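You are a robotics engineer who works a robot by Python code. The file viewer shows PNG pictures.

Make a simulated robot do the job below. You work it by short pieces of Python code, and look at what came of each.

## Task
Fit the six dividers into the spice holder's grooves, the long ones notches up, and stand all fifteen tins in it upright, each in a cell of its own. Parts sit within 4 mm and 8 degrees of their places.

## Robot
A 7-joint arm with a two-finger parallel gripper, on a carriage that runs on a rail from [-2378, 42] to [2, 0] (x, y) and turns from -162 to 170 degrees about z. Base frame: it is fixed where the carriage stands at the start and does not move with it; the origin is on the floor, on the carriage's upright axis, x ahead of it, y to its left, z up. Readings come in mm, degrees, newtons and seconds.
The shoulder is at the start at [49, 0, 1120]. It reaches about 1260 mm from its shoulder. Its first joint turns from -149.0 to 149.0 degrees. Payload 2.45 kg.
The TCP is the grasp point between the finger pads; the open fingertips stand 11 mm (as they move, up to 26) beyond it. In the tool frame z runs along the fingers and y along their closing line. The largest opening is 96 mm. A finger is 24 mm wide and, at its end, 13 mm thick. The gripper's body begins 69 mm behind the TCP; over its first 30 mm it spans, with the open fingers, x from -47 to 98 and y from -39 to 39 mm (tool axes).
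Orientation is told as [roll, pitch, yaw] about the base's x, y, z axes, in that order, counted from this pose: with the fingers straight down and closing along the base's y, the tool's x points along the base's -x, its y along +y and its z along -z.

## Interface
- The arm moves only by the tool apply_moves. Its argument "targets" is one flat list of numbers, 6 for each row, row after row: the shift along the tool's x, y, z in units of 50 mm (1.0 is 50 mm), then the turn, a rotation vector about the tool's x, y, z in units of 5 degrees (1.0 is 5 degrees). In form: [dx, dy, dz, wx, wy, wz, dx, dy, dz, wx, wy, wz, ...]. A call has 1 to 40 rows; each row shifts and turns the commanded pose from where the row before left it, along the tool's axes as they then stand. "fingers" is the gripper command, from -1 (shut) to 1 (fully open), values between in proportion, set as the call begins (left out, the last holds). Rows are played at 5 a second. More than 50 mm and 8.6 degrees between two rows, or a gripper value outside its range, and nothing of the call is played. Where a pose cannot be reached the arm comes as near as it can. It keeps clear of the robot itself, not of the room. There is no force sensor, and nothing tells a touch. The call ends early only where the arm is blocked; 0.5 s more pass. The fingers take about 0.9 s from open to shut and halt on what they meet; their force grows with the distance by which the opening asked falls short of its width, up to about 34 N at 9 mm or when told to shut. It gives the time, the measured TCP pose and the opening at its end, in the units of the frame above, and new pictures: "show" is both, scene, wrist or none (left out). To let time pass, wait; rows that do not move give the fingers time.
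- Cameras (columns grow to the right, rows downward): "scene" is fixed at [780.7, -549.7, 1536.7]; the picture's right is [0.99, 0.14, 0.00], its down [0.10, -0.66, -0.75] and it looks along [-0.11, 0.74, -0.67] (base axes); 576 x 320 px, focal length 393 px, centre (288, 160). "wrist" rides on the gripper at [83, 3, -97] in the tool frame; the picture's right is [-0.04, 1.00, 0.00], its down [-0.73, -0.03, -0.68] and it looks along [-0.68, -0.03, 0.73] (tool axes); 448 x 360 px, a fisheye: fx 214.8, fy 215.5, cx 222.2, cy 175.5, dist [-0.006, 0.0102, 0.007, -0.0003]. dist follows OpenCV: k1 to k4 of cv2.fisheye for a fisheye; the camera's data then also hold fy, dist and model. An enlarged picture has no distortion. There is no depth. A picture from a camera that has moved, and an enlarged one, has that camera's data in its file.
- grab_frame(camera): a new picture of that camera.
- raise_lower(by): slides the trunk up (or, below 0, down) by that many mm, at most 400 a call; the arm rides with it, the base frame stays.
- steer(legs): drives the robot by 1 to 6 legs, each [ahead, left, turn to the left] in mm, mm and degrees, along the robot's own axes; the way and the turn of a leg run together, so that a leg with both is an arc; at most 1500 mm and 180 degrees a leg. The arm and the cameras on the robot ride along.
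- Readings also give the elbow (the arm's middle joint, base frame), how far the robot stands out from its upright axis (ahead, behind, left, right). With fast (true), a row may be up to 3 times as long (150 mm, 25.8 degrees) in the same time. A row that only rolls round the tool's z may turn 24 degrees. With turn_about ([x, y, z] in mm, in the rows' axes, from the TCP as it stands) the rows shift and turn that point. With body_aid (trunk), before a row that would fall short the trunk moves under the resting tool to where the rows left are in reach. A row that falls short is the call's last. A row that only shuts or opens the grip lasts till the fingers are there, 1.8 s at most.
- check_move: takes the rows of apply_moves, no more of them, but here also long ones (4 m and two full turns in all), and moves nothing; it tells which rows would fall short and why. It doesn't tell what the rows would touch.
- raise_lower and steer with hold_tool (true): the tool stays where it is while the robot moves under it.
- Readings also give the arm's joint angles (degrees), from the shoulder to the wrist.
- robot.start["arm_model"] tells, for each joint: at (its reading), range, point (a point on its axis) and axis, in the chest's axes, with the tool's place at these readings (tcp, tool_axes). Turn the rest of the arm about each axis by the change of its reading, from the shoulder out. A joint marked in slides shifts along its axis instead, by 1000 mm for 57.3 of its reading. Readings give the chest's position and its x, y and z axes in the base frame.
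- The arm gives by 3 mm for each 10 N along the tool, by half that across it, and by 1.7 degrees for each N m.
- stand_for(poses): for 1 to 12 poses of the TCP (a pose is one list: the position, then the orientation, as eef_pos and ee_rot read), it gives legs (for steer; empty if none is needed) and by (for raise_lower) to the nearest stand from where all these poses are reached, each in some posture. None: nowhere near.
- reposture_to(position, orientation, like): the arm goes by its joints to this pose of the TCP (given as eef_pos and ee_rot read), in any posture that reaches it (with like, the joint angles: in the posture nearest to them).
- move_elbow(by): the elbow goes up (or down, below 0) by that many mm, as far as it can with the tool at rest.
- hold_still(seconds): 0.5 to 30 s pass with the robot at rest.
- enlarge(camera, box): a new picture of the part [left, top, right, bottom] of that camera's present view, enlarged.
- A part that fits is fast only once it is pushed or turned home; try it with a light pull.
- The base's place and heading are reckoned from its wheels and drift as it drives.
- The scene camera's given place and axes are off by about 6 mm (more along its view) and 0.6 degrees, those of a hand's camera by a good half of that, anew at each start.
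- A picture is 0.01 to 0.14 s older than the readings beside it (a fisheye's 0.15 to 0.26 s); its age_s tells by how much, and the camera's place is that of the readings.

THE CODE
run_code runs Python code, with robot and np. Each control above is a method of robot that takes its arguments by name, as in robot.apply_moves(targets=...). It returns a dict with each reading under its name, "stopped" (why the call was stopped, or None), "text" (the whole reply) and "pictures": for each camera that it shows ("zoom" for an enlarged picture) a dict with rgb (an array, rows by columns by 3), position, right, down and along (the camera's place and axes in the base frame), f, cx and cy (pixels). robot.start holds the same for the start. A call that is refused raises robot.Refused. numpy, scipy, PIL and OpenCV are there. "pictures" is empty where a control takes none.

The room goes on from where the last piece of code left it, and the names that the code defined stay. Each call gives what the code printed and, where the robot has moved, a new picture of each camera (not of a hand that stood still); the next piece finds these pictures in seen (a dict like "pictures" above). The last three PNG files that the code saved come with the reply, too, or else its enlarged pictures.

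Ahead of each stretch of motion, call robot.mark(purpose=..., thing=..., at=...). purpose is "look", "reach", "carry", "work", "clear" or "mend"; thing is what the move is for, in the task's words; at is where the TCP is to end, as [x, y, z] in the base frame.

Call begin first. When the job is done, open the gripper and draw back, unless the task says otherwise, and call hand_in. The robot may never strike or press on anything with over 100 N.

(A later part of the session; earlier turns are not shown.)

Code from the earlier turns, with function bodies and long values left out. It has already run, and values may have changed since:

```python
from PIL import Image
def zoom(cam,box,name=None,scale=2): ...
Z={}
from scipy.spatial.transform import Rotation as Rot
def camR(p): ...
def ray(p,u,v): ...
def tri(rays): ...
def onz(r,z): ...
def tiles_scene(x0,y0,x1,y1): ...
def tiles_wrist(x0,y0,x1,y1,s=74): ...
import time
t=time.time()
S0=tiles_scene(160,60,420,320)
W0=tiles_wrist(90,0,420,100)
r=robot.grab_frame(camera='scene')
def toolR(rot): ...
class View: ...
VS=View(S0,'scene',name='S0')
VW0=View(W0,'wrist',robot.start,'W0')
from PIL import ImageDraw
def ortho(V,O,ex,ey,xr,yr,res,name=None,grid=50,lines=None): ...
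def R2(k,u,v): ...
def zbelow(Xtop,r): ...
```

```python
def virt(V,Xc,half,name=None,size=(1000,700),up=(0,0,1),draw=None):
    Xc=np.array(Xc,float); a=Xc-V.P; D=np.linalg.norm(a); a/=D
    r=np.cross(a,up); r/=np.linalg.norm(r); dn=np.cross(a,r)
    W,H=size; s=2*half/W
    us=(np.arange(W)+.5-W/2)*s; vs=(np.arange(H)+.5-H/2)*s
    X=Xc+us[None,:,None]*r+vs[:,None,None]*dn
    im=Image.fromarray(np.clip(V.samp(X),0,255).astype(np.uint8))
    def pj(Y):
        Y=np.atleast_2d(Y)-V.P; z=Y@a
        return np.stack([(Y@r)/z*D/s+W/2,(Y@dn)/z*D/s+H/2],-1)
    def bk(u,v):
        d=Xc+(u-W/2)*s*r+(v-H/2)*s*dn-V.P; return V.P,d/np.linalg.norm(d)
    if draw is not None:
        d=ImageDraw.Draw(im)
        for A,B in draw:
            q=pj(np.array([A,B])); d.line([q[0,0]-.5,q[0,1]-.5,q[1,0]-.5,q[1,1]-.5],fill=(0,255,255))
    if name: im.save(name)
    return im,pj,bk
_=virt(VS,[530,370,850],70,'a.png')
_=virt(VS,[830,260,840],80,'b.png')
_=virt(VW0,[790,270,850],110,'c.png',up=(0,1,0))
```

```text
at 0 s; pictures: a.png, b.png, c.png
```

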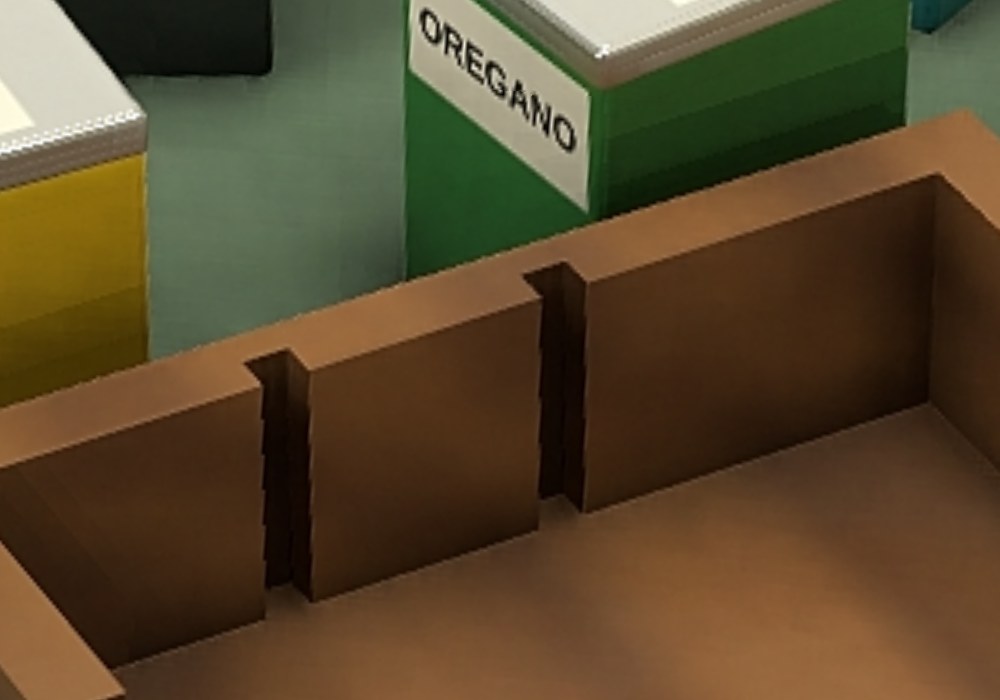

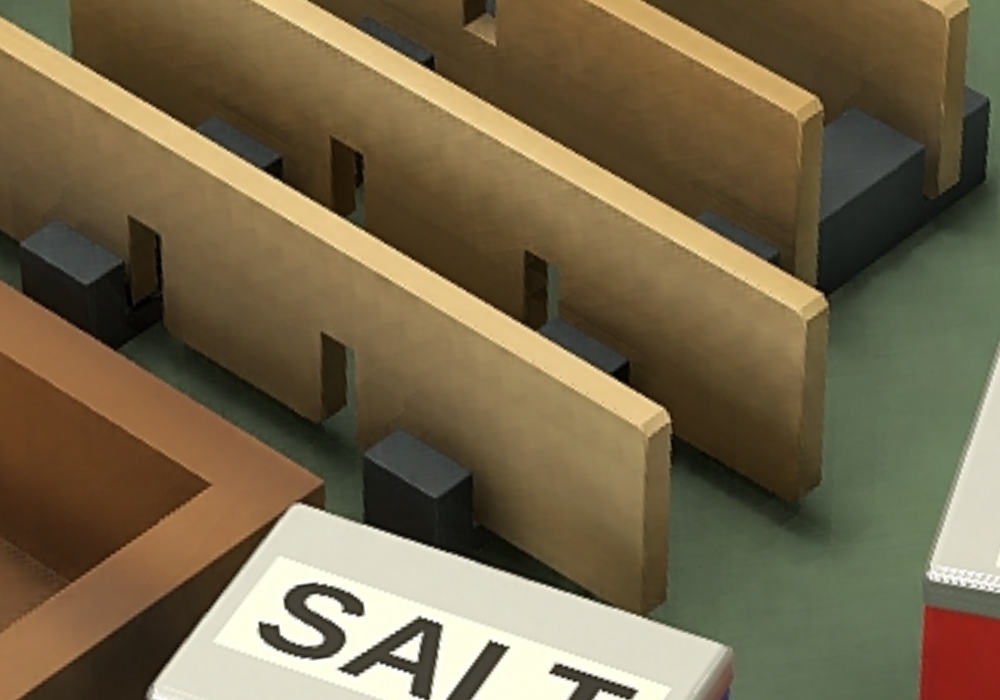

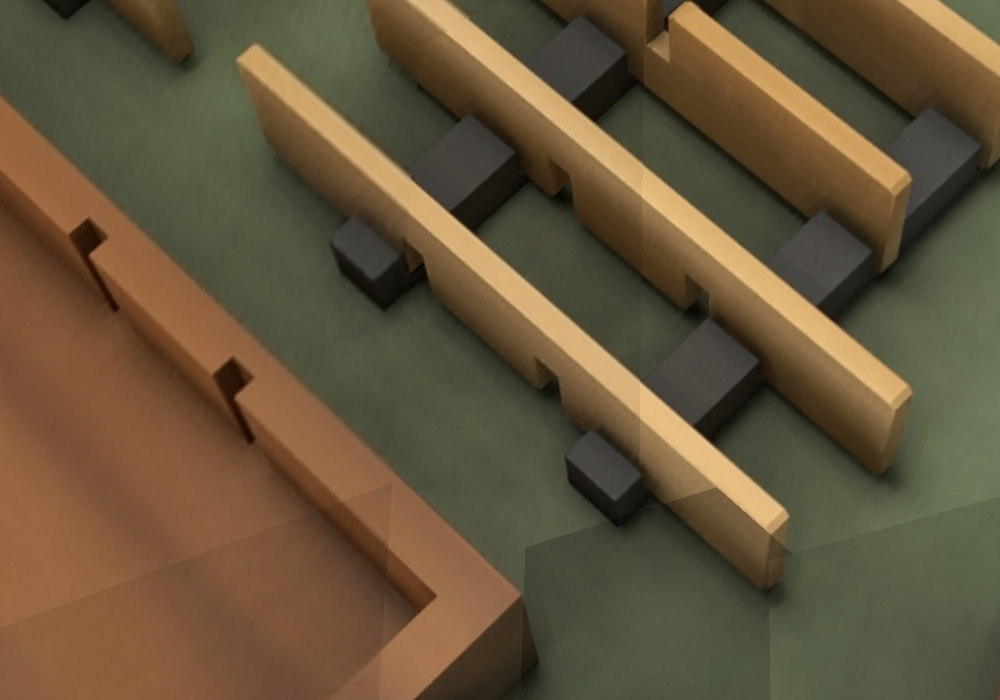

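```python
lib=r'''
import numpy as np
from scipy.spatial.transform import Rotation as Rot
from scipy.optimize import least_squares
def frame(x,y,z,th,rx=0,ry=0):
    c,s=np.cos(np.radians(th)),np.sin(np.radians(th))
    R=np.array([[c,-s,0],[s,c,0],[0,0,1.]])
    if rx or ry: R=R@Rot.from_rotvec(np.radians([rx,ry,0])).as_matrix()
    return np.array([x,y,z],float),R
# each object: geom(P,name) -> O,R,edges (N,2,3) local, boxes (M,2,3) local, round (N,2,3 normals, r)
def g_holder(P,nm):
    O,R=frame(P['hx'],P['hy'],P['hz'],P['hth'])
    L,W,l,w=P['hL']/2,P['hW']/2,P['hl']/2,P['hw']/2; gw=P['gw']/2; gd=P['gd']; zb=P['zt']-P['hz']; zf=-P['hdep']
    gu=[P['gu%d'%i] for i in range(4)]; gv=[P['gv%d'%i] for i in range(2)]
    E=[];B=[]
    for s in (-1,1):
        E+=[[(-L,s*W,0),(L,s*W,0)],[(s*L,-W,0),(s*L,W,0)],[(-L,s*W,zb),(L,s*W,zb)],[(s*L,-W,zb),(s*L,W,zb)]]
        for t in (-1,1): E+=[[(s*L,t*W,0),(s*L,t*W,zb)]]
        b=[-l]+[x for g in gu for x in (g-gw,g+gw)]+[l]
        for i in range(5):
            E+=[[(b[2*i],s*w,0),(b[2*i+1],s*w,0)],[(b[2*i],s*w,zf),(b[2*i+1],s*w,zf)]]
            B+=[[(b[2*i]-(3 if i==0 else 0),s*w,zb),(b[2*i+1]+(3 if i==4 else 0),s*W,0)]]
        for g in gu:
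            E+=[[(g-gw,s*(w+gd),0),(g+gw,s*(w+gd),0)]]
            for t in (-1,1): E+=[[(g+t*gw,s*w,0),(g+t*gw,s*w,zf)],[(g+t*gw,s*w,0),(g+t*gw,s*(w+gd),0)]]
        b=[-w]+[x for g in gv for x in (g-gw,g+gw)]+[w]
        for i in range(3):
            E+=[[(s*l,b[2*i],0),(s*l,b[2*i+1],0)],[(s*l,b[2*i],zf),(s*l,b[2*i+1],zf)]]
            B+=[[(s*l,b[2*i]-(3 if i==0 else 0),zb),(s*L,b[2*i+1]+(3 if i==2 else 0),0)]]
        for g in gv:
            E+=[[(s*(l+gd),g-gw,0),(s*(l+gd),g+gw,0)]]
            for t in (-1,1): E+=[[(s*l,g+t*gw,0),(s*l,g+t*gw,zf)],[(s*l,g+t*gw,0),(s*(l+gd),g+t*gw,0)]]
        B+=[[(-L,s*(w+gd),zb),(L,s*W,0)],[(s*(l+gd),-W,zb),(s*L,W,0)]]
    B+=[[(-L,-W,zb),(L,W,zf)]]
    return O,R,np.array(E,float),np.array(B,float),None
def div_local(P,long):
    L=P['dLl' if long else 'dLs']/2; t=P['dt']/2; h=P['dh']; nw=P['nw']/2; nd=P['nd']; ch=P['ch']
    ns=[P['gu%d'%i] for i in range(4)] if long else [P['gv%d'%i] for i in range(2)]
    b=[-L]+[x for g in ns for x in (g-nw,g+nw)]+[L]
    zn,zs=(0,-h) if long else (-h,0); sg=-1 if long else 1   # notch side z, solid side z
    E=[];B=[]
    for s in (-1,1):
        y=s*t
        E+=[[(-L+ch,y,zs),(L-ch,y,zs)]]
        for i in range(len(ns)+1): E+=[[(b[2*i]+ch,y,zn),(b[2*i+1]-ch,y,zn)]]
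        for e in (-L,L): E+=[[(e,y,-ch),(e,y,-h+ch)]]
        for g in ns:
            E+=[[(g-nw,y,zn+sg*nd),(g+nw,y,zn+sg*nd)]]
            for q in (-1,1): E+=[[(g+q*nw,y,zn+sg*ch),(g+q*nw,y,zn+sg*nd)]]
    for i in range(len(ns)+1): B+=[[(b[2*i],-t,-h),(b[2*i+1],t,0)]]
    B+=[[(-L,-t,zs),(L,t,zn+sg*nd)]]
    return np.array(E,float),np.array(B,float)
def g_div(P,nm):
    O,R=frame(P[nm+'x'],P[nm+'y'],P['dz']+P[nm+'z'],P[nm+'th'],P[nm+'rx'],P[nm+'ry'])
    E,B=div_local(P,nm[0]=='L')
    return O,R,E,B,None
def tin_local(P,nm):
    a,b,h=P[nm+'a']/2,P[nm+'b']/2,P['tinh']; r=P['tr']; e=P['lide']; lh=P['lidh']; rb=P['trb']
    E=[];N=[]
    for s in (-1,1):
        E+=[[(-a+r,s*(b-r),-r),(a-r,s*(b-r),-r)],[(s*(a-r),-b+r,-r),(s*(a-r),b-r,-r)]]
        N+=[[(0,s,0),(0,0,1),(r,0,0)],[(s,0,0),(0,0,1),(r,0,0)]]
        E+=[[(-a+3,s*(b-e-rb),-h+rb),(a-3,s*(b-e-rb),-h+rb)],[(s*(a-e-rb),-b+3,-h+rb),(s*(a-e-rb),b-3,-h+rb)]]
        N+=[[(0,s,0),(0,0,-1),(rb,0,0)],[(s,0,0),(0,0,-1),(rb,0,0)]]
        for t in (-1,1):
            E+=[[(s*(a-e-rb),t*(b-e-rb),-lh-3),(s*(a-e-rb),t*(b-e-rb),-h+3)]]; N+=[[(s,0,0),(0,t,0),(rb,0,0)]]
    la,lb=P[nm+'la']/2,P[nm+'lb']/2
    for s in (-1,1):
        E+=[[(-la,s*lb,0.1),(la,s*lb,0.1)],[(s*la,-lb,0.1),(s*la,lb,0.1)]]; N+=[[(0,0,1),(0,0,1),(0,0,0)]]*2
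    return np.array(E,float),np.array([[(-a,-b,-h),(a,b,0)]],float),np.array(N,float)
def g_tin(P,nm):
    O,R=frame(P[nm+'x'],P[nm+'y'],P['zt']+P['tinh']+P[nm+'z'],P[nm+'th'],P[nm+'rx'],P[nm+'ry'])
    E,B,N=tin_local(P,nm)
    return O,R,E,B,N
def geom(P,nm):
    if nm=='H': return g_holder(P,nm)
    if nm[0] in 'LS' and nm[1].isdigit(): return g_div(P,nm)
    return g_tin(P,nm)
def wedges(G,C):
    O,R,E,B,N=G; ok=np.ones(len(E),bool)
    if N is not None:
        c=(C-O)@R; mid=E.mean(1); v=c-mid; t=E[:,1]-E[:,0]
        m=np.cross(t,v); m/=np.linalg.norm(m,axis=1,keepdims=True); m*=np.sign((m*(N[:,0]+N[:,1])).sum(1))[:,None]
        r=N[:,2,0]; vn=v/np.linalg.norm(v,axis=1,keepdims=True)
        d1=(vn*N[:,0]).sum(1); d2=(vn*N[:,1]).sum(1)
        ok=(r==0)|((d1*d2<0)&(np.maximum(d1,d2)>0.1)&(np.minimum(d1,d2)<-0.03))
        E=E+(m*r[:,None])[:,None,:]
    return O+E@R.T,ok
def occluded(X,C,Gs,skip=None,sh=0.25):
    occ=np.zeros(len(X),bool)
    for nm,G in Gs.items():
        if nm==skip: continue
        O,R,_,B,_=G; x=(X-O)@R; c=(C-O)@R; d=c-x; d[np.abs(d)<1e-9]=1e-9
        lo=B.min(1)+sh; hi=B.max(1)-sh
        t1=(lo[None]-x[:,None])/d[:,None]; t2=(hi[None]-x[:,None])/d[:,None]
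        tn=np.minimum(t1,t2).max(2); tf=np.maximum(t1,t2).min(2)
        occ|=((tn<tf)&(tf>0)&(tn<1)).any(1)
    return occ
'''
open('lib1.py','w').write(lib); exec(lib)
P={}
zt=814.5
def o2w(u,v): return np.array([330+.7*u,660-.7*v,885.])
tc={'thyme':[(347,148),(328,207),(269,187),(288,129)],'pepper':[(116,197),(168,183),(190,259),(139,274)],'sage':[(38,275),(101,352),(65,381),(2,303)],
'mustard':[(158,360),(217,427),(160,476),(101,409)],'oregano':[(294,273),(348,326),(297,380),(243,327)],'cocoa':[(575,799),(640,875),(583,925),(517,848)],
'salt':[(665,693),(750,742),(719,797),(633,747)],'paprika':[(866,656),(839,738),(794,724),(821,643)],'ginger':[(805,869),(752,919),(710,874),(762,824)],
'chili':[(654,909),(716,966),(674,1011),(612,955)],'mace':[(855,944),(814,984),(780,951),(821,911)],'dill':[(787,1040),(736,1086),(702,1049),(753,1003)]}
TC={k:np.array([o2w(*q) for q in v]) for k,v in tc.items()}
TC['cloves']=np.array([onz(R2('near2',*q),885) for q in [(906,428),(816,487),(717,378),(807,320)]])
TC['saffron']=np.array([onz(R2('far',*q),885) for q in [(289,88),(231,115),(158,72),(216,45)]])
TC['cumin']=np.array([onz(R2('far',*q),885) for q in [(305,126),(383,117),(404,190),(325,199)]])
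TINS=list(TC)
for k,Q in TC.items():
    ea=(Q[1]-Q[0]+Q[2]-Q[3])/2; eb=(Q[2]-Q[1]+Q[3]-Q[0])/2; c=Q.mean(0)
    th=np.degrees(np.arctan2(ea[1],ea[0]))
    P.update({k+'x':c[0],k+'y':c[1],k+'z':0,k+'rx':0,k+'ry':0,k+'th':th,k+'a':np.linalg.norm(ea)+1,k+'b':np.linalg.norm(eb)+1})
    P[k+'la']=P[k+'a']*.86; P[k+'lb']=20
    print(k,c,round(th,1),round(P[k+'a'],1),round(P[k+'b'],1))
P.update(zt=zt,tinh=70.5,tr=1.5,trb=1.5,lide=0.3,lidh=7)
zh=863.3
Q=np.array([onz(R2('holder',*a),zh) for a in [(211,144),(546,12),(980,372),(614,557)]]); c=Q.mean(0); eu=(Q[2]-Q[1]+Q[3]-Q[0])/2
P.update(hx=c[0],hy=c[1],hz=zh,hth=np.degrees(np.arctan2(eu[1],eu[0])),hL=310.5,hW=177,hl=285.5,hw=153,gw=8,gd=6,hdep=41)
O,R=frame(P['hx'],P['hy'],P['hz'],P['hth'])
for a in [(612,83),(661,123),(769,211),(840,272),(303,212),(347,260),(447,362),(513,430),(345,103),(426,71),(738,473),(826,428)]:
    print(a,(onz(R2('holder',*a),zh)-O)@R)
print(P['hx'],P['hy'],P['hth'])
for z in (860,):
  for a in [(208,101),(440,282),(277,74),(511,250),(491,324),(780,545),(564,290),(854,507),(389,80),(863,423),(455,54),(933,386)]:
    print(a,(onz(R2('rack',*a),z)-O)@R)
```

```text
thyme [545.6  542.58 885.  ] -108.0 44.1 44.5
pepper [437.27 500.23 885.  ] 15.7 38.5 56.8
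sage [366.05 430.58 885.  ] -50.9 70.9 33.1
mustard [441.3 367.4 885. ] -48.6 63.5 53.6
oregano [536.85 431.45 885.  ] -44.5 54.0 53.0
cocoa [735.12  56.78 885.  ] -49.4 71.5 54.1
salt [814.23 138.68 885.  ] -30.1 70.2 45.1
paprika [911.   176.83 885.  ] -108.3 61.1 33.9
ginger [860.08  49.95 885.  ] -136.4 51.8 44.3
chili [794.8  -12.17 885.  ] -42.3 59.7 44.3
mace [902.25  -3.25 885.  ] -135.7 41.1 34.2
dill [851.15 -71.15 885.  ] -138.0 49.1 36.2
cloves [ 899.37 -129.82  885.  ] -138.9 31.0 36.6
saffron [282.62 560.82 885.  ] -123.1 29.5 50.1
cumin [351.79 510.81 885.  ] 21.3 30.6 57.4
(612, 83) [-89.9   81.52   0.  ]
(661, 123) [-52.09  81.85   0.  ]
(769, 211) [26.08 82.61  0.  ]
(840, 272) [75.6 81.8  0. ]
(303, 212) [-89.97 -79.89   0.  ]
(347, 260) [-51.1  -80.95   0.  ]
(447, 362) [ 27.52 -80.95   0.  ]
(513, 430) [ 75.95 -81.17   0.  ]
(345, 103) [-147.71  -25.23    0.  ]
(426, 71) [-147.47   17.57    0.  ]
(738, 473) [145.94 -24.57   0.  ]
(826, 428) [146.04  18.2    0.  ]
627.730996174867 253.47334026897755 -45.96126451970447
(208, 101) [-180.03  135.32   -3.3 ]
(440, 282) [-16.14 135.93  -3.3 ]
(277, 74) [-180.04  172.67   -3.3 ]
(511, 250) [-16.36 173.1   -3.3 ]
(491, 324) [ 17.52 135.14  -3.3 ]
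(780, 545) [180.47 137.5   -3.3 ]
(564, 290) [ 17.23 173.13  -3.3 ]
(854, 507) [181.05 174.    -3.3 ]
(389, 80) [-147.03  210.17   -3.3 ]
(863, 423) [148.09 211.11  -3.3 ]
(455, 54) [-146.72  247.3    -3.3 ]
(933, 386) [147.71 248.99  -3.3 ]
at 0 s; pictures: none, as the robot has not moved
```

```python
lib2=r'''
from scipy.ndimage import gaussian_filter1d
from scipy.sparse import lil_matrix
def vpose(V,P):
    if V.kind=='scene':
        R=V.R0@Rot.from_rotvec(np.radians([P['srx'],P['sry'],P['srz']])).as_matrix()
        return V.P0+np.array([P['sx'],P['sy'],P['sz']]),R
    n=V.name
    dR=Rot.from_rotvec(np.radians([P[n+'_rx'],P[n+'_ry'],P[n+'_rz']])).as_matrix()
    R=dR@V.R0@Rot.from_rotvec(np.radians([P['wrx'],P['wry'],P['wrz']])).as_matrix()
    C=V.tcp+np.array([P[n+'_x'],P[n+'_y'],P[n+'_z']])+dR@(V.P0-V.tcp+V.Rt@np.array([P['wx'],P['wy'],P['wz']]))
    return C,R
def setpose(V,P): V.P,V.R=vpose(V,P)
def measure(V,P,objs,rng=3.,Gs=None,minlen=4,extra_occ=None,gmin=6):
    setpose(V,P)
    if Gs is None: Gs={nm:geom(P,nm) for nm in V.objs}
    out={}
    for nm in objs:
        G=Gs[nm]; E,ok=wedges(G,V.P); M=[]
        for i in np.where(ok)[0]:
            A,B=E[i]; L=np.linalg.norm(B-A)
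            if L<minlen: continue
            ng=int(np.clip(L//22,1,6)); mg=min(1.5,L*.22)/L
            K=12; t=np.linspace(mg,1-mg,ng*K); X=A+t[:,None]*(B-A)
            n,dep=V.norm(X)
            if dep.min()<15: continue
            vis=~occluded(X,V.P,Gs,skip=nm if G[4] is not None else None)
            if extra_occ is not None: vis&=~extra_occ(X,V)
            if vis.sum()<5: continue
            tt=(B-A)/L
            for g in range(ng):
                sl=slice(g*K,(g+1)*K); vv=vis[sl]
                if vv.sum()<7: continue
                Xg=X[sl][vv]; v=Xg.mean(0)-V.P; D=np.linalg.norm(v); m=np.cross(tt,v/D); sn=np.linalg.norm(m)
                if sn*L<2.5: continue
                m/=sn
                n0,_=V.norm(Xg.mean(0)[None]); _,f=V.samp_n(n0,True)
                if f[0]==0: continue
                px=D/f[0]/(1+(n0**2).sum())**0.75
                px=max(px,D/(2357 if V.kind=='scene' else 1290))
                st=px/2; r=rng+3*px; s=np.arange(-r,r+st/2,st)
                Y=Xg[:,None,:]+s[None,:,None]*m
                nn,_=V.norm(Y); I,ff=V.samp_n(nn,True)
                if (ff==0).any(): continue
                pr=I.mean(0); gr=gaussian_filter1d(pr,2.,axis=0,order=1,mode='nearest'); gm=np.linalg.norm(gr,axis=1)
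                sc=gm*np.exp(-.5*(s/(rng*.7))**2)
                pk=np.where((gm[1:-1]>=gm[:-2])&(gm[1:-1]>gm[2:])&(np.abs(s[1:-1])<=rng))[0]+1
                if len(pk)==0: continue
                j=pk[np.argmax(np.sqrt(gm[pk])*np.exp(-.5*(s[pk]/(rng*.7))**2))]
                if gm[j]*6<gmin: continue
                d=(gm[j-1]-gm[j+1])/(2*(gm[j-1]-2*gm[j]+gm[j+1])); so=s[j]+d*st
                Y=Xg.mean(0)+so*m; c=(Y-V.P)@V.R; c/=np.linalg.norm(c)
                sig=np.hypot(.08,.5*px)*(1+4/(gm[j]*6))
                M.append((i,*c,sig,D,so))
        if M: out[nm]=np.array(M)
    return out
def resid_one(G,C,R,M):
    E,_=wedges(G,C); e=E[M[:,0].astype(int)]
    nrm=np.cross(e[:,0]-C,e[:,1]-C); nrm/=np.linalg.norm(nrm,axis=1,keepdims=True)
    return (nrm*(M[:,1:4]@R.T)).sum(1)*M[:,5]
def solve(P,meas,free,prior,extra=None,iters=6,geomf=None):
    """meas: list of (V,{obj:M}); prior: name->(mean,sigma)"""
    gf=geomf or geom
    objs=sorted({o for V,m in meas for o in m})
    class Tr(dict):
        def __getitem__(s,k): s.used.add(k); return dict.__getitem__(s,k)
    def deps(fn):
        T=Tr(P); T.used=set(); fn(T); return T.used
    od={o:deps(lambda T:gf(T,o)) for o in objs}; vd=[deps(lambda T:vpose(V,T)) for V,m in meas]
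    blocks=[];n=0
    for vi,(V,m) in enumerate(meas):
        for o,M in m.items(): blocks.append((vi,o,M,n)); n+=len(M)
    sig=np.concatenate([b[2][:,4] for b in blocks])
    for it in range(iters):
        G={o:gf(P,o) for o in objs}; VP=[vpose(V,P) for V,m in meas]
        r=np.concatenate([resid_one(G[o],*VP[vi],M) for vi,o,M,s in blocks])
        J=np.zeros((n,len(free)))
        if extra: ex=extra(P); Je=np.zeros((len(ex),len(free)))
        for j,k in enumerate(free):
            h=1e-3; P[k]+=h
            G2={o:gf(P,o) for o in objs if k in od[o]}; V2={vi:vpose(meas[vi][0],P) for vi in range(len(meas)) if k in vd[vi]}
            for vi,o,M,s in blocks:
                if o in G2 or vi in V2:
                    J[s:s+len(M),j]=(resid_one(G2.get(o,G[o]),*V2.get(vi,VP[vi]),M)-r[s:s+len(M)])/h
            if extra: Je[:,j]=(extra(P)-ex)/h
            P[k]-=h
        c=max(2.,1.5*np.median(np.abs(r/sig))*1.48)
        w=1/sig**2/(1+(r/sig/c)**2)
        A=(J*w[:,None]).T@J; b=-(J*w[:,None]).T@r
        if extra: A+=Je.T@Je; b-=Je.T@ex
        for j,k in enumerate(free):
            m,s=prior.get(k,(P[k],5.)); A[j,j]+=1/s**2; b[j]+=(m-P[k])/s**2
        dx=np.linalg.solve(A,b)
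        for j,k in enumerate(free): P[k]+=dx[j]
        if np.abs(dx).max()<.01: break
    sd=dict(zip(free,np.sqrt(np.diag(np.linalg.inv(A)))))
    st={}
    for vi,o,M,s in blocks: st.setdefault(meas[vi][0].name,[]).append(r[s:s+len(M)])
    return sd,{k:(len(np.concatenate(v)),round(float(np.median(np.abs(np.concatenate(v)))),3)) for k,v in st.items()}
def visedges(V,P,objs=None,Gs=None):
    setpose(V,P)
    if Gs is None: Gs={nm:geom(P,nm) for nm in V.objs}
    out=[]
    for nm in (objs or list(Gs)):
        E,ok=wedges(Gs[nm],V.P)
        for A,B in E[ok]:
            L=np.linalg.norm(B-A); K=max(3,int(L/3)); t=np.linspace(0,1,K+1); X=A+t[:,None]*(B-A)
            if V.norm(X)[1].min()<10: continue
            vis=~occluded((X[1:]+X[:-1])/2,V.P,Gs,skip=nm if Gs[nm][4] is not None else None)
            for i in np.where(vis)[0]: out.append((X[i],X[i]+(X[i+1]-X[i])*.5))
    return out
'''
open('lib2.py','w').write(lib2); exec(lib2)
PR={}
for k in ['sx','sy','sz']: P[k]=0.; PR[k]=(0,5.)
for k in ['srx','sry','srz']: P[k]=0.; PR[k]=(0,.5)
for k in ['wx','wy','wz']: P[k]=0.; PR[k]=(0,2.5)
for k in ['wrx','wry','wrz']: P[k]=0.; PR[k]=(0,.3)
def addview(V,objs):
    V.objs=list(objs)
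    if V.kind=='wrist':
        for k in 'xyz':
            P[V.name+'_'+k]=0.; PR[V.name+'_'+k]=(0,.3); P[V.name+'_r'+k]=0.; PR[V.name+'_r'+k]=(0,.08)
P.update(gu0=-90,gu1=-51.5,gu2=26.8,gu3=75.8,gv0=-25,gv1=17.9,dLl=295.5,dLs=164,dt=6,dh=40,nw=8,nd=20,ch=1.5,dz=860)
DIVS=['L1','L2','S1','S2','S3','S4']
for nm,(u,v,fl) in dict(L1=(.5,210.6,0),L2=(.5,248,1),S1=(99,136.3,0),S2=(99,173.5,0),S3=(-98,135.6,0),S4=(-98,172.9,0)).items():
    X=O+R@[u,v,0]; P.update({nm+'x':X[0],nm+'y':X[1],nm+'z':0,nm+'rx':0,nm+'ry':0,nm+'th':P['hth']+.3+180*fl})
ALL=['H']+DIVS+TINS
addview(VS,ALL); addview(VW0,ALL)
_=virt(VS,[770,350,840],200,'a.png',size=(1300,900),draw=visedges(VS,P))
_=virt(VS,[430,450,850],170,'b.png',size=(1300,900),draw=visedges(VS,P))
_=virt(VS,[840,20,850],190,'c.png',size=(1100,1100),draw=visedges(VS,P))
```

```text
at 0 s; pictures: a.png, b.png, c.png
```

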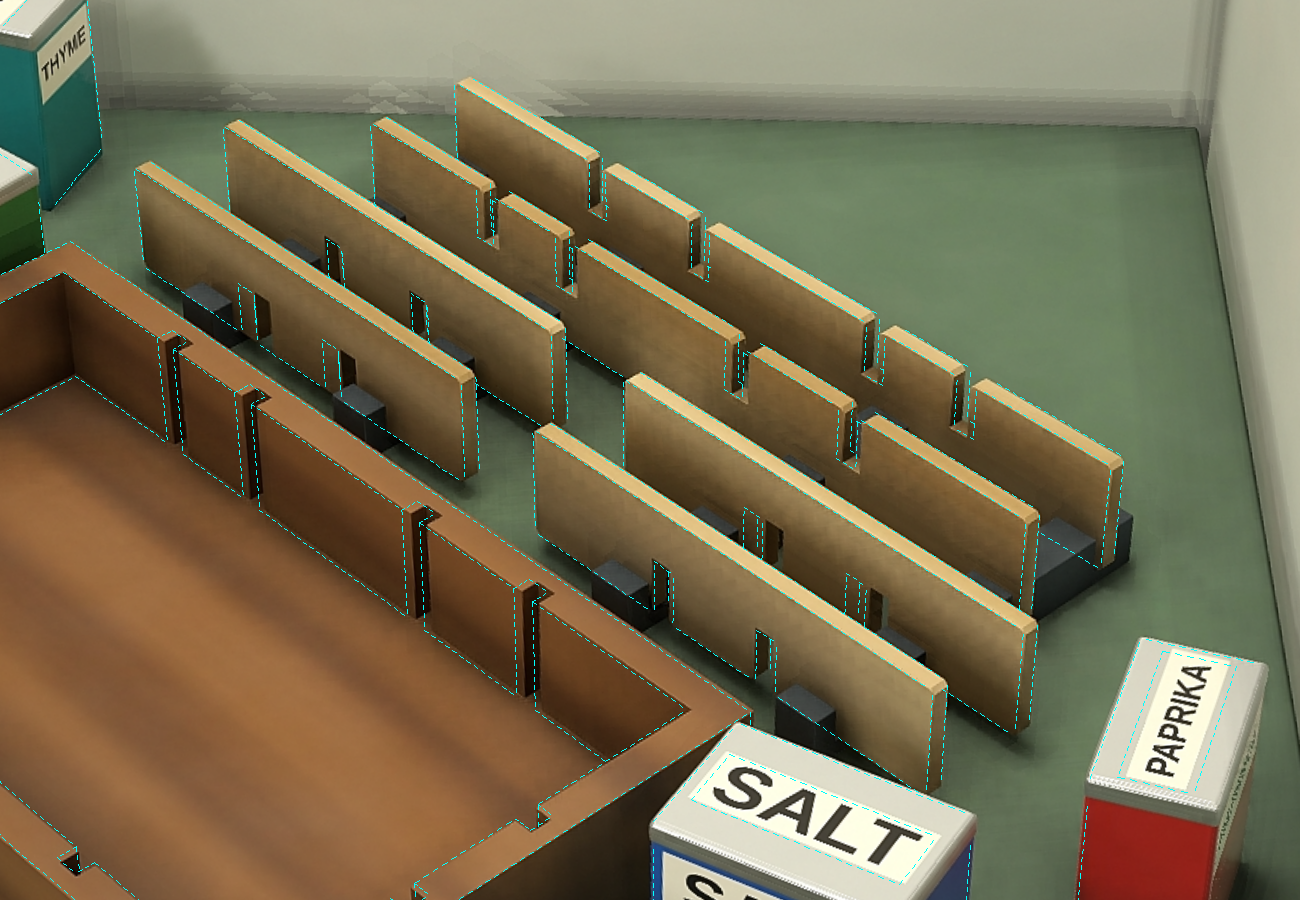

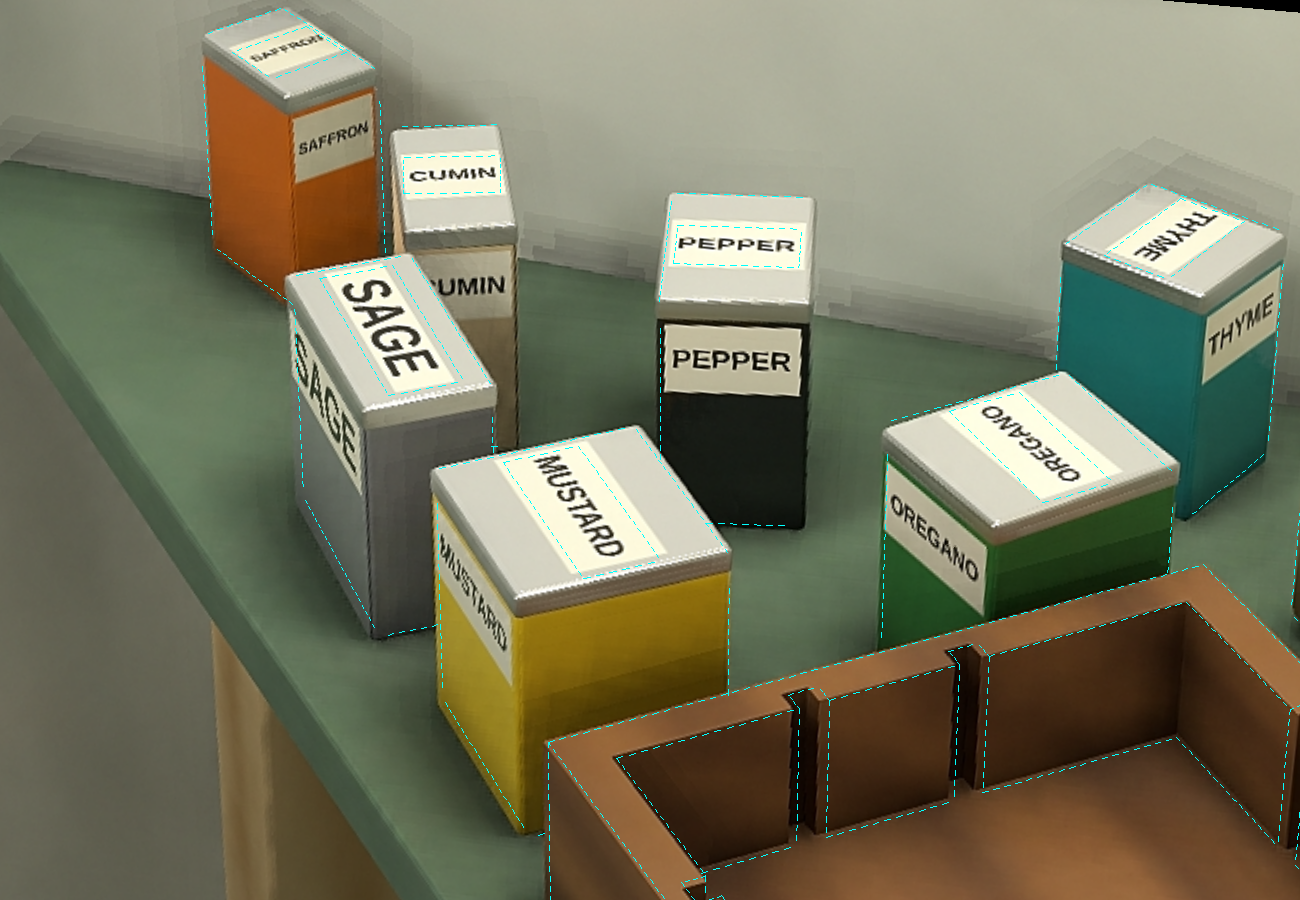

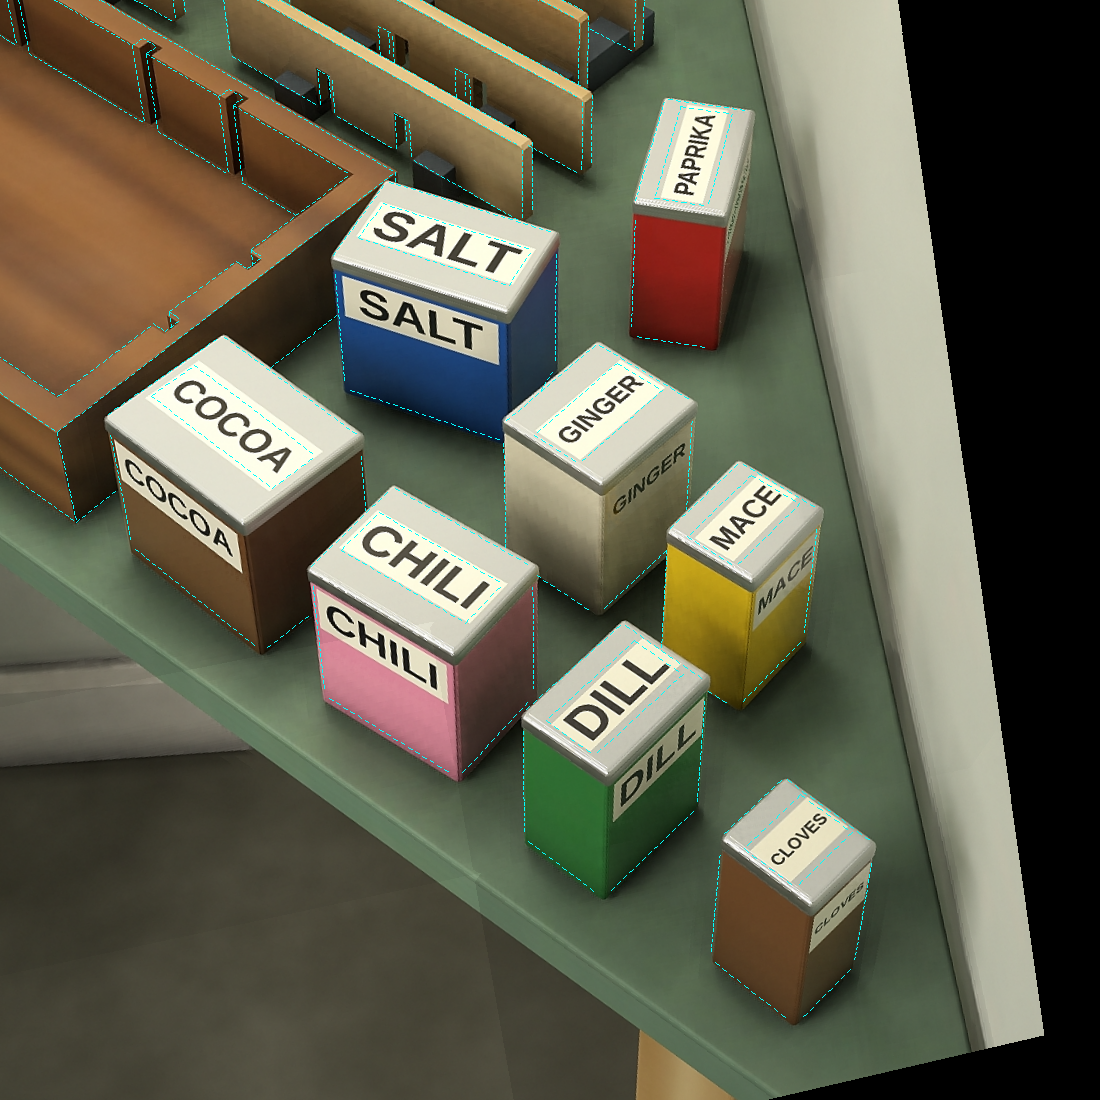

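```python
P['S2th']+=180; P['S3th']+=180
P['gw']=7;P['nw']=7
for k in TINS: P[k+'la']=P[k+'a']-5.5; P[k+'lb']=22.5 if P[k+'b']>40 else 21
fH=['hx','hy','hth','hL','hW','hl','hw','gw','gd','hdep','gu0','gu1','gu2','gu3','gv0','gv1','hz']
fD=['dLl','dLs','dt','dh','nw','nd','dz']+[n+k for n in DIVS for k in ('x','y','th')]
fT=['tinh','lide']+[n+k for n in TINS for k in ('x','y','th','a','b','la','lb')]
fS=['sx','sy','sz','srx','sry','srz']; fW=['wx','wy','wz','wrx','wry','wrz']
def fV(V): return [V.name+'_'+k for k in ('x','y','z','rx','ry','rz')]
t=time.time()
for rng in (2.5,2,1.5,1.2):
    mS=measure(VS,P,ALL,rng)
    sd,st=solve(P,[(VS,mS)],[k for k in fH+fD+fT if k not in('tinh','hz','dz')]+['srx','srz'],PR,iters=3); print(rng,st,time.time()-t)
def show(keys,sd=None): print('  '.join('%s=%.2f'%(k,P[k])+('(%.2f)'%sd[k] if sd and k in sd else '') for k in keys))
show(fH,sd); show(fD,sd); show(fS,sd); show(['tinh','lide','zt'])
for n in TINS: show([n+k for k in ('x','y','th','a','b','la','lb')])
setpose(VW0,P)
_=virt(VW0,[820,200,850],260,'a.png',size=(1000,1300),up=(0,1,0),draw=visedges(VW0,P))
_=virt(VS,[430,450,850],170,'b.png',size=(1300,900),draw=visedges(VS,P))
```

```text
2.5 {'S0': (488, 0.092)} 2.9098031520843506
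2 {'S0': (487, 0.066)} 5.7581493854522705
1.5 {'S0': (490, 0.059)} 8.441507577896118
1.2 {'S0': (483, 0.052)} 10.780805587768555
hx=626.20(0.14)  hy=260.42(0.77)  hth=-45.75(0.08)  hL=313.09(0.42)  hW=180.11(0.19)  hl=288.74(0.40)  hw=155.79(0.17)  gw=7.12(0.12)  gd=6.06(0.11)  hdep=40.35(0.15)  gu0=-88.54(0.17)  gu1=-49.86(0.15)  gu2=29.48(0.14)  gu3=78.20(0.16)  gv0=-26.88(0.11)  gv1=16.68(0.11)  hz=863.30
dLl=298.37(0.50)  dLs=165.31(0.35)  dt=6.10(0.07)  dh=40.16(0.14)  nw=7.19(0.14)  nd=20.67(0.12)  dz=860.00  L1x=778.70(0.18)  L1y=408.78(0.92)  L1th=-45.73(0.10)  L2x=805.39(0.21)  L2y=435.29(0.96)  L2th=134.29(0.11)  S1x=794.19(0.12)  S1y=284.98(0.78)  S1th=-45.75(0.12)  S2x=821.10(0.12)  S2y=311.34(0.82)  S2th=134.27(0.13)  S3x=655.16(0.24)  S3y=427.59(0.95)  S3th=134.32(0.12)  S4x=682.03(0.25)  S4y=454.04(0.98)  S4th=-45.70(0.13)
sx=0.00  sy=0.00  sz=0.00  srx=0.24(0.03)  sry=0.00  srz=-0.25(0.08)
tinh=70.50  lide=0.30  zt=814.50
thymex=542.56  thymey=551.45  thymeth=-105.48  thymea=44.15  thymeb=44.88  thymela=41.73  thymelb=23.50
pepperx=435.23  peppery=508.44  pepperth=-2.53  peppera=47.19  pepperb=55.55  pepperla=33.79  pepperlb=23.16
sagex=362.10  sagey=437.72  sageth=-50.78  sagea=73.30  sageb=36.15  sagela=71.40  sagelb=15.97
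mustardx=437.74  mustardy=375.28  mustardth=-49.42  mustarda=62.37  mustardb=56.76  mustardla=61.19  mustardlb=24.89
oreganox=534.13  oreganoy=440.85  oreganoth=-39.77  oreganoa=51.55  oreganob=55.39  oreganola=50.87  oreganolb=24.93
cocoax=734.76  cocoay=63.01  cocoath=-48.81  cocoaa=71.10  cocoab=56.26  cocoala=69.00  cocoalb=24.92
saltx=814.21  salty=146.18  saltth=-29.55  salta=71.72  saltb=45.60  saltla=62.94  saltlb=20.35
paprikax=912.18  paprikay=184.00  paprikath=-108.24  paprikaa=63.63  paprikab=37.28  paprikala=61.63  paprikalb=18.18
gingerx=860.54  gingery=57.11  gingerth=-137.02  gingera=51.93  gingerb=45.84  gingerla=50.98  gingerlb=20.36
chilix=795.25  chiliy=-6.49  chilith=-41.86  chilia=61.44  chilib=46.21  chilila=54.01  chililb=20.37
macex=902.96  macey=-0.54  maceth=-119.56  macea=44.78  maceb=40.29  macela=37.74  macelb=17.91
dillx=851.56  dilly=-65.42  dillth=-135.88  dilla=51.82  dillb=35.38  dillla=42.29  dilllb=15.86
clovesx=900.20  clovesy=-125.43  clovesth=-137.55  clovesa=31.04  clovesb=35.38  clovesla=30.24  cloveslb=15.89
saffronx=276.44  saffrony=570.48  saffronth=-130.15  saffrona=32.77  saffronb=46.21  saffronla=29.43  saffronlb=20.40
cuminx=347.64  cuminy=519.08  cuminth=21.29  cumina=30.65  cuminb=55.62  cuminla=28.37  cuminlb=24.73
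at 0 s; pictures: a.png, b.png
```

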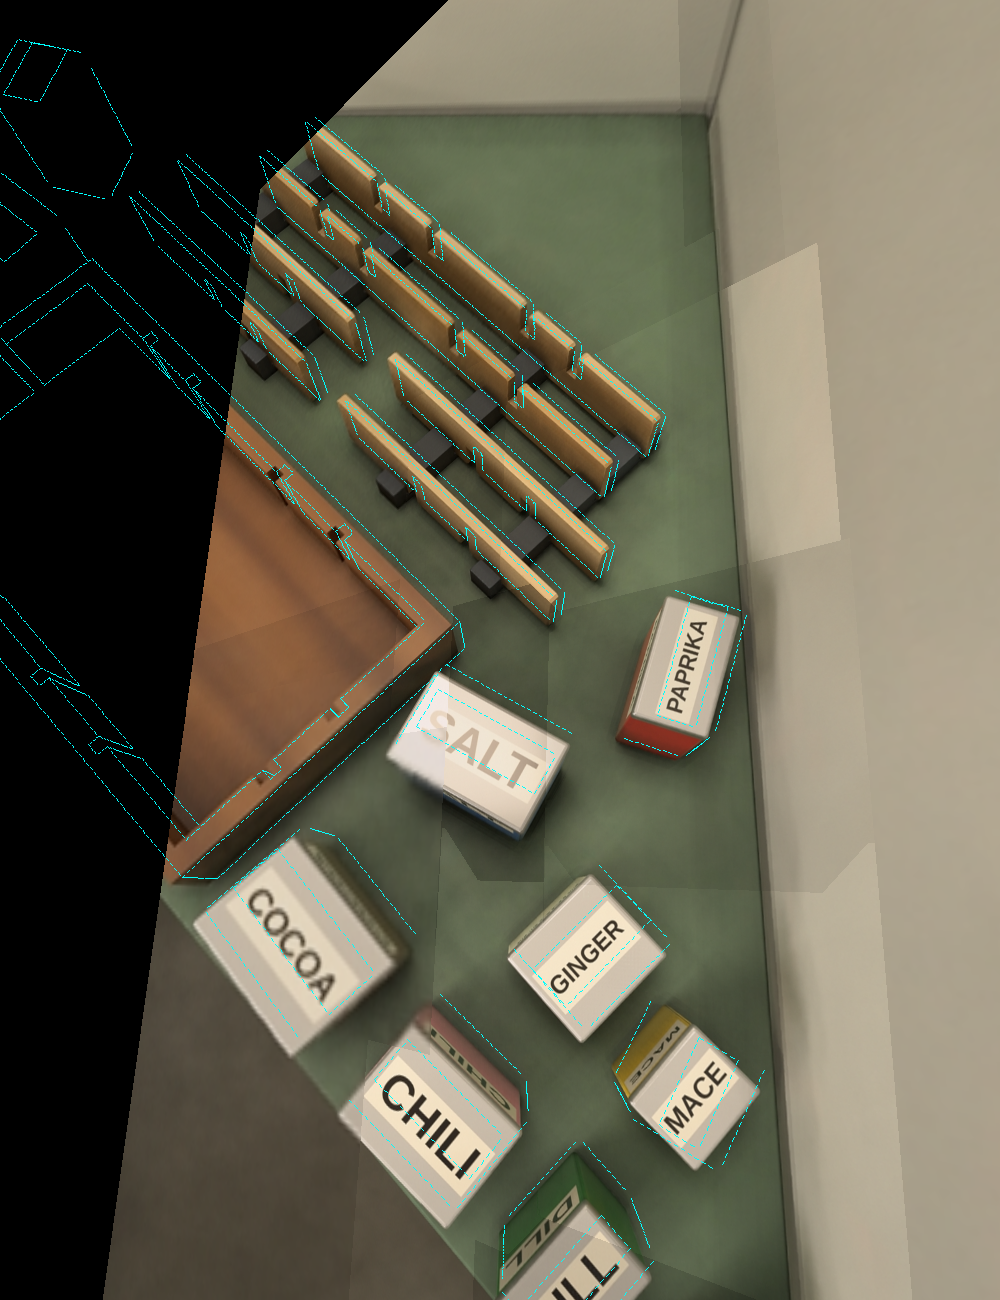

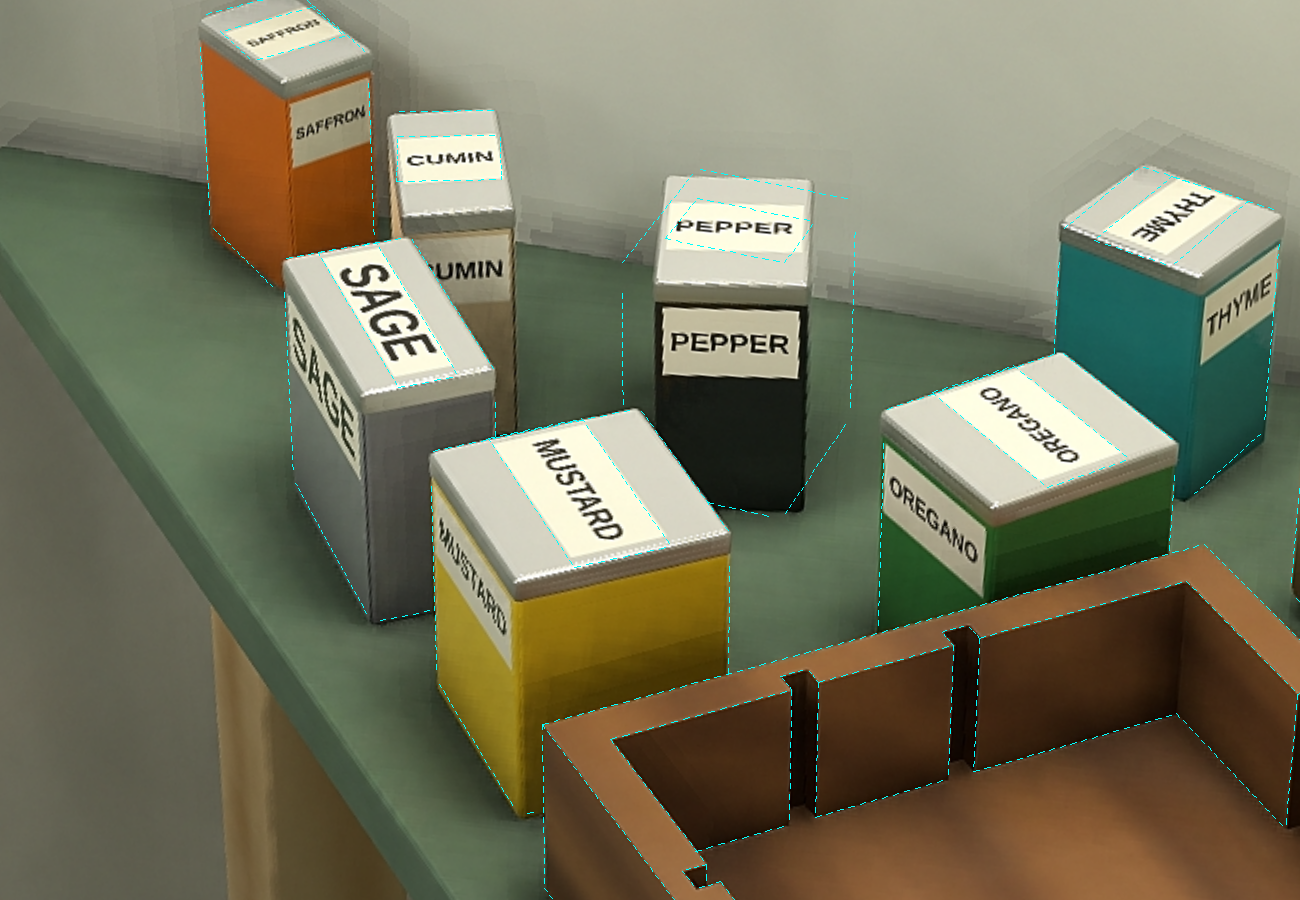

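```python
CELL=dict(ginger=(0,0),dill=(0,1),oregano=(0,2),saffron=(1,0),cloves=(1,1),cumin=(1,2),salt=(2,0),sage=(2,1),cocoa=(2,2),thyme=(3,0),mace=(3,1),pepper=(3,2),chili=(4,0),paprika=(4,1),mustard=(4,2))
for i,a in enumerate([50.8,30.7,71.3,40.7,61.2]): P['ca%d'%i]=a
for i,a in enumerate([46,35.5,56.1]): P['cb%d'%i]=a
P['ka']=.88;P['kb']=.445
lib1=open('lib1.py').read()
lib1=lib1.replace("a,b,h=P[nm+'a']/2,P[nm+'b']/2,P['tinh']","a,b,h=P['ca%d'%CELL[nm][0]]/2,P['cb%d'%CELL[nm][1]]/2,P['tinh']").replace("la,lb=P[nm+'la']/2,P[nm+'lb']/2","la,lb=a*P['ka'],b*P['kb']")
open('lib1.py','w').write(lib1); exec(lib1)
P['pepperth']=15.7; P['maceth']=-135.7; P['thymeth']=-107.5
fT=['tinh','lide','ka','kb']+['ca%d'%i for i in range(5)]+['cb%d'%i for i in range(3)]+[n+k for n in TINS for k in ('x','y','th')]
def prior_now(keys,s):
    for k in keys: PR[k]=(P[k],s)
prior_now([n+'th' for n in TINS],2.); prior_now(['ka','kb'],.02)
for rng in (2.5,1.5,1.2):
    mS=measure(VS,P,ALL,rng)
    sd,st=solve(P,[(VS,mS)],[k for k in fT if k not in ('tinh','lide')],PR,iters=3); print(rng,st)
for n in TINS: del PR[n+'th']
show(fT,sd)
# coarse shift
dx,dy=-3,-5
P['sx']+=dx;P['sy']+=dy;P['hx']+=dx;P['hy']+=dy
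for n in DIVS+TINS: P[n+'x']+=dx;P[n+'y']+=dy
W0o=['H','L1','L2','S1','S2','salt','paprika','ginger','mace','dill','chili','cloves','cocoa']
for rng in (3,2.5,2):
    mW=measure(VW0,P,W0o,rng); sd,st=solve(P,[(VW0,mW)],fW,{k:(0,5) for k in fW},iters=3); print(rng,st); show(fW)
for rng in (1.5,1.2,1.):
    mS=measure(VS,P,ALL,rng);mW=measure(VW0,P,W0o,rng)
    sd,st=solve(P,[(VS,mS),(VW0,mW)],fH+fD+fT+fS+fW+['zt'],PR,iters=4); print(rng,st)
show(fH,sd); show(fD,sd); show(fS+fW+['zt'],sd); show(fT,sd)
_=virt(VW0,[820,200,850],200,'a.png',size=(1000,1300),up=(0,1,0),draw=visedges(VW0,P))
_=virt(VS,[430,450,850],170,'b.png',size=(1300,900),draw=visedges(VS,P))
_=virt(VS,[840,20,850],190,'c.png',size=(1100,1100),draw=visedges(VS,P))
```

```text
2.5 {'S0': (493, 0.068)}
1.5 {'S0': (485, 0.063)}
1.2 {'S0': (482, 0.057)}
tinh=70.50  lide=0.30  ka=0.88(0.00)  kb=0.44(0.00)  ca0=50.87(0.18)  ca1=32.46(0.24)  ca2=71.32(0.19)  ca3=40.62(0.30)  ca4=61.14(0.21)  cb0=46.12(0.15)  cb1=35.50(0.13)  cb2=56.18(0.16)  thymex=542.09(0.15)  thymey=553.51(0.35)  thymeth=-107.99(1.47)  pepperx=435.23(0.20)  peppery=510.15(0.34)  pepperth=15.91(0.60)  sagex=361.34(0.24)  sagey=438.80(0.30)  sageth=-50.59(0.33)  mustardx=437.17(0.16)  mustardy=376.24(0.22)  mustardth=-48.77(0.37)  oreganox=533.61(0.16)  oreganoy=441.27(0.20)  oreganoth=-39.93(0.65)  cocoax=734.82(0.09)  cocoay=62.89(0.12)  cocoath=-48.84(0.27)  saltx=814.16(0.09)  salty=146.07(0.13)  saltth=-29.74(0.40)  paprikax=911.60(0.11)  paprikay=185.75(0.20)  paprikath=-108.62(0.31)  gingerx=861.00(0.09)  gingery=57.73(0.12)  gingerth=-137.33(0.48)  chilix=795.18(0.08)  chiliy=-6.39(0.11)  chilith=-41.81(0.41)  macex=902.79(0.11)  macey=0.51(0.25)  maceth=-136.27(1.09)  dillx=852.18(0.08)  dilly=-64.66(0.10)  dillth=-136.24(0.38)  clovesx=900.16(0.11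)  clovesy=-124.82(0.14)  clovesth=-136.15(1.41)  saffronx=276.41(0.22)  saffrony=570.47(0.31)  saffronth=-129.60(0.86)  cuminx=347.69(0.25)  cuminy=518.96(0.35)  cuminth=21.29(2.00)
3 {'W0': (265, 0.706)}
wx=3.47  wy=-2.20  wz=5.00  wrx=-0.51  wry=0.21  wrz=0.15
2.5 {'W0': (275, 0.291)}
wx=2.17  wy=-0.80  wz=6.40  wrx=-0.37  wry=0.01  wrz=0.05
2 {'W0': (273, 0.23)}
wx=1.56  wy=-0.69  wz=6.55  wrx=-0.29  wry=-0.01  wrz=0.04
1.5 {'S0': (488, 0.06), 'W0': (269, 0.088)}
1.2 {'S0': (489, 0.052), 'W0': (265, 0.083)}
1.0 {'S0': (487, 0.049), 'W0': (261, 0.08)}
hx=624.04(0.99)  hy=256.68(1.00)  hth=-45.73(0.15)  hL=311.86(0.85)  hW=178.96(0.50)  hl=287.79(0.79)  hw=154.95(0.44)  gw=7.11(0.11)  gd=6.03(0.09)  hdep=40.18(0.18)  gu0=-88.14(0.27)  gu1=-49.60(0.18)  gu2=29.37(0.14)  gu3=78.04(0.24)  gv0=-26.72(0.12)  gv1=16.65(0.11)  hz=869.61(1.93)
dLl=297.19(0.84)  dLs=164.72(0.50)  dt=6.03(0.05)  dh=39.85(0.16)  nw=7.16(0.11)  nd=20.54(0.12)  dz=866.19(1.93)  L1x=775.61(1.09)  L1y=404.49(1.13)  L1th=-45.75(0.15)  L2x=802.36(1.14)  L2y=430.71(1.18)  L2th=134.25(0.15)  S1x=791.17(1.01)  S1y=281.20(1.02)  S1th=-45.76(0.16)  S2x=818.00(1.04)  S2y=307.31(1.06)  S2th=134.24(0.16)  S3x=652.71(1.11)  S3y=423.24(1.15)  S3th=134.32(0.17)  S4x=679.39(1.13)  S4y=449.64(1.18)  S4th=-45.70(0.18)
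sx=-1.11(2.22)  sy=-0.12(2.29)  sz=2.29(2.11)  srx=0.29(0.03)  sry=-0.09(0.11)  srz=-0.23(0.10)  wx=0.08(1.14)  wy=0.34(1.11)  wz=0.63(1.80)  wrx=-0.10(0.06)  wry=-0.03(0.10)  wrz=0.02(0.11)  zt=820.24(1.98)
tinh=72.56(0.24)  lide=0.17(0.05)  ka=0.89(0.00)  kb=0.45(0.00)  ca0=50.50(0.19)  ca1=31.52(0.20)  ca2=70.66(0.25)  ca3=38.72(0.21)  ca4=60.63(0.22)  cb0=45.46(0.16)  cb1=35.24(0.14)  cb2=55.53(0.21)  thymex=540.53(1.35)  thymey=546.17(1.40)  thymeth=-114.34(4.08)  pepperx=433.91(1.41)  peppery=502.92(1.43)  pepperth=15.95(0.64)  sagex=361.14(1.44)  sagey=432.20(1.45)  sageth=-50.58(0.34)  mustardx=436.62(1.26)  mustardy=369.91(1.26)  mustardth=-48.69(0.38)  oreganox=532.29(1.20)  oreganoy=434.47(1.22)  oreganoth=-39.93(0.70)  cocoax=732.57(1.05)  cocoay=58.46(1.06)  cocoath=-48.86(0.28)  saltx=811.18(1.03)  salty=141.09(1.03)  saltth=-29.48(0.27)  paprikax=907.84(1.12)  paprikay=180.38(1.11)  paprikath=-108.41(0.26)  gingerx=857.81(1.13)  gingery=53.25(1.13)  gingerth=-137.07(0.33)  chilix=792.59(1.15)  chiliy=-10.37(1.17)  chilith=-41.69(0.27)  macex=899.18(1.24)  macey=-1.81(1.24)  maceth=-137.83(0.71)  dillx=849.16(1.27)  dilly=-68.24(1.29)  dillth=-136.06(0.31)  clovesx=896.71(1.41)  clovesy=-127.79(1.43)  clovesth=-136.27(1.05)  saffronx=276.37(1.73)  saffrony=563.73(1.76)  saffronth=-127.90(0.91)  cuminx=347.39(1.55)  cuminy=511.97(1.58)  cuminth=21.32(5.00)
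at 0 s; pictures: a.png, b.png, c.png
```

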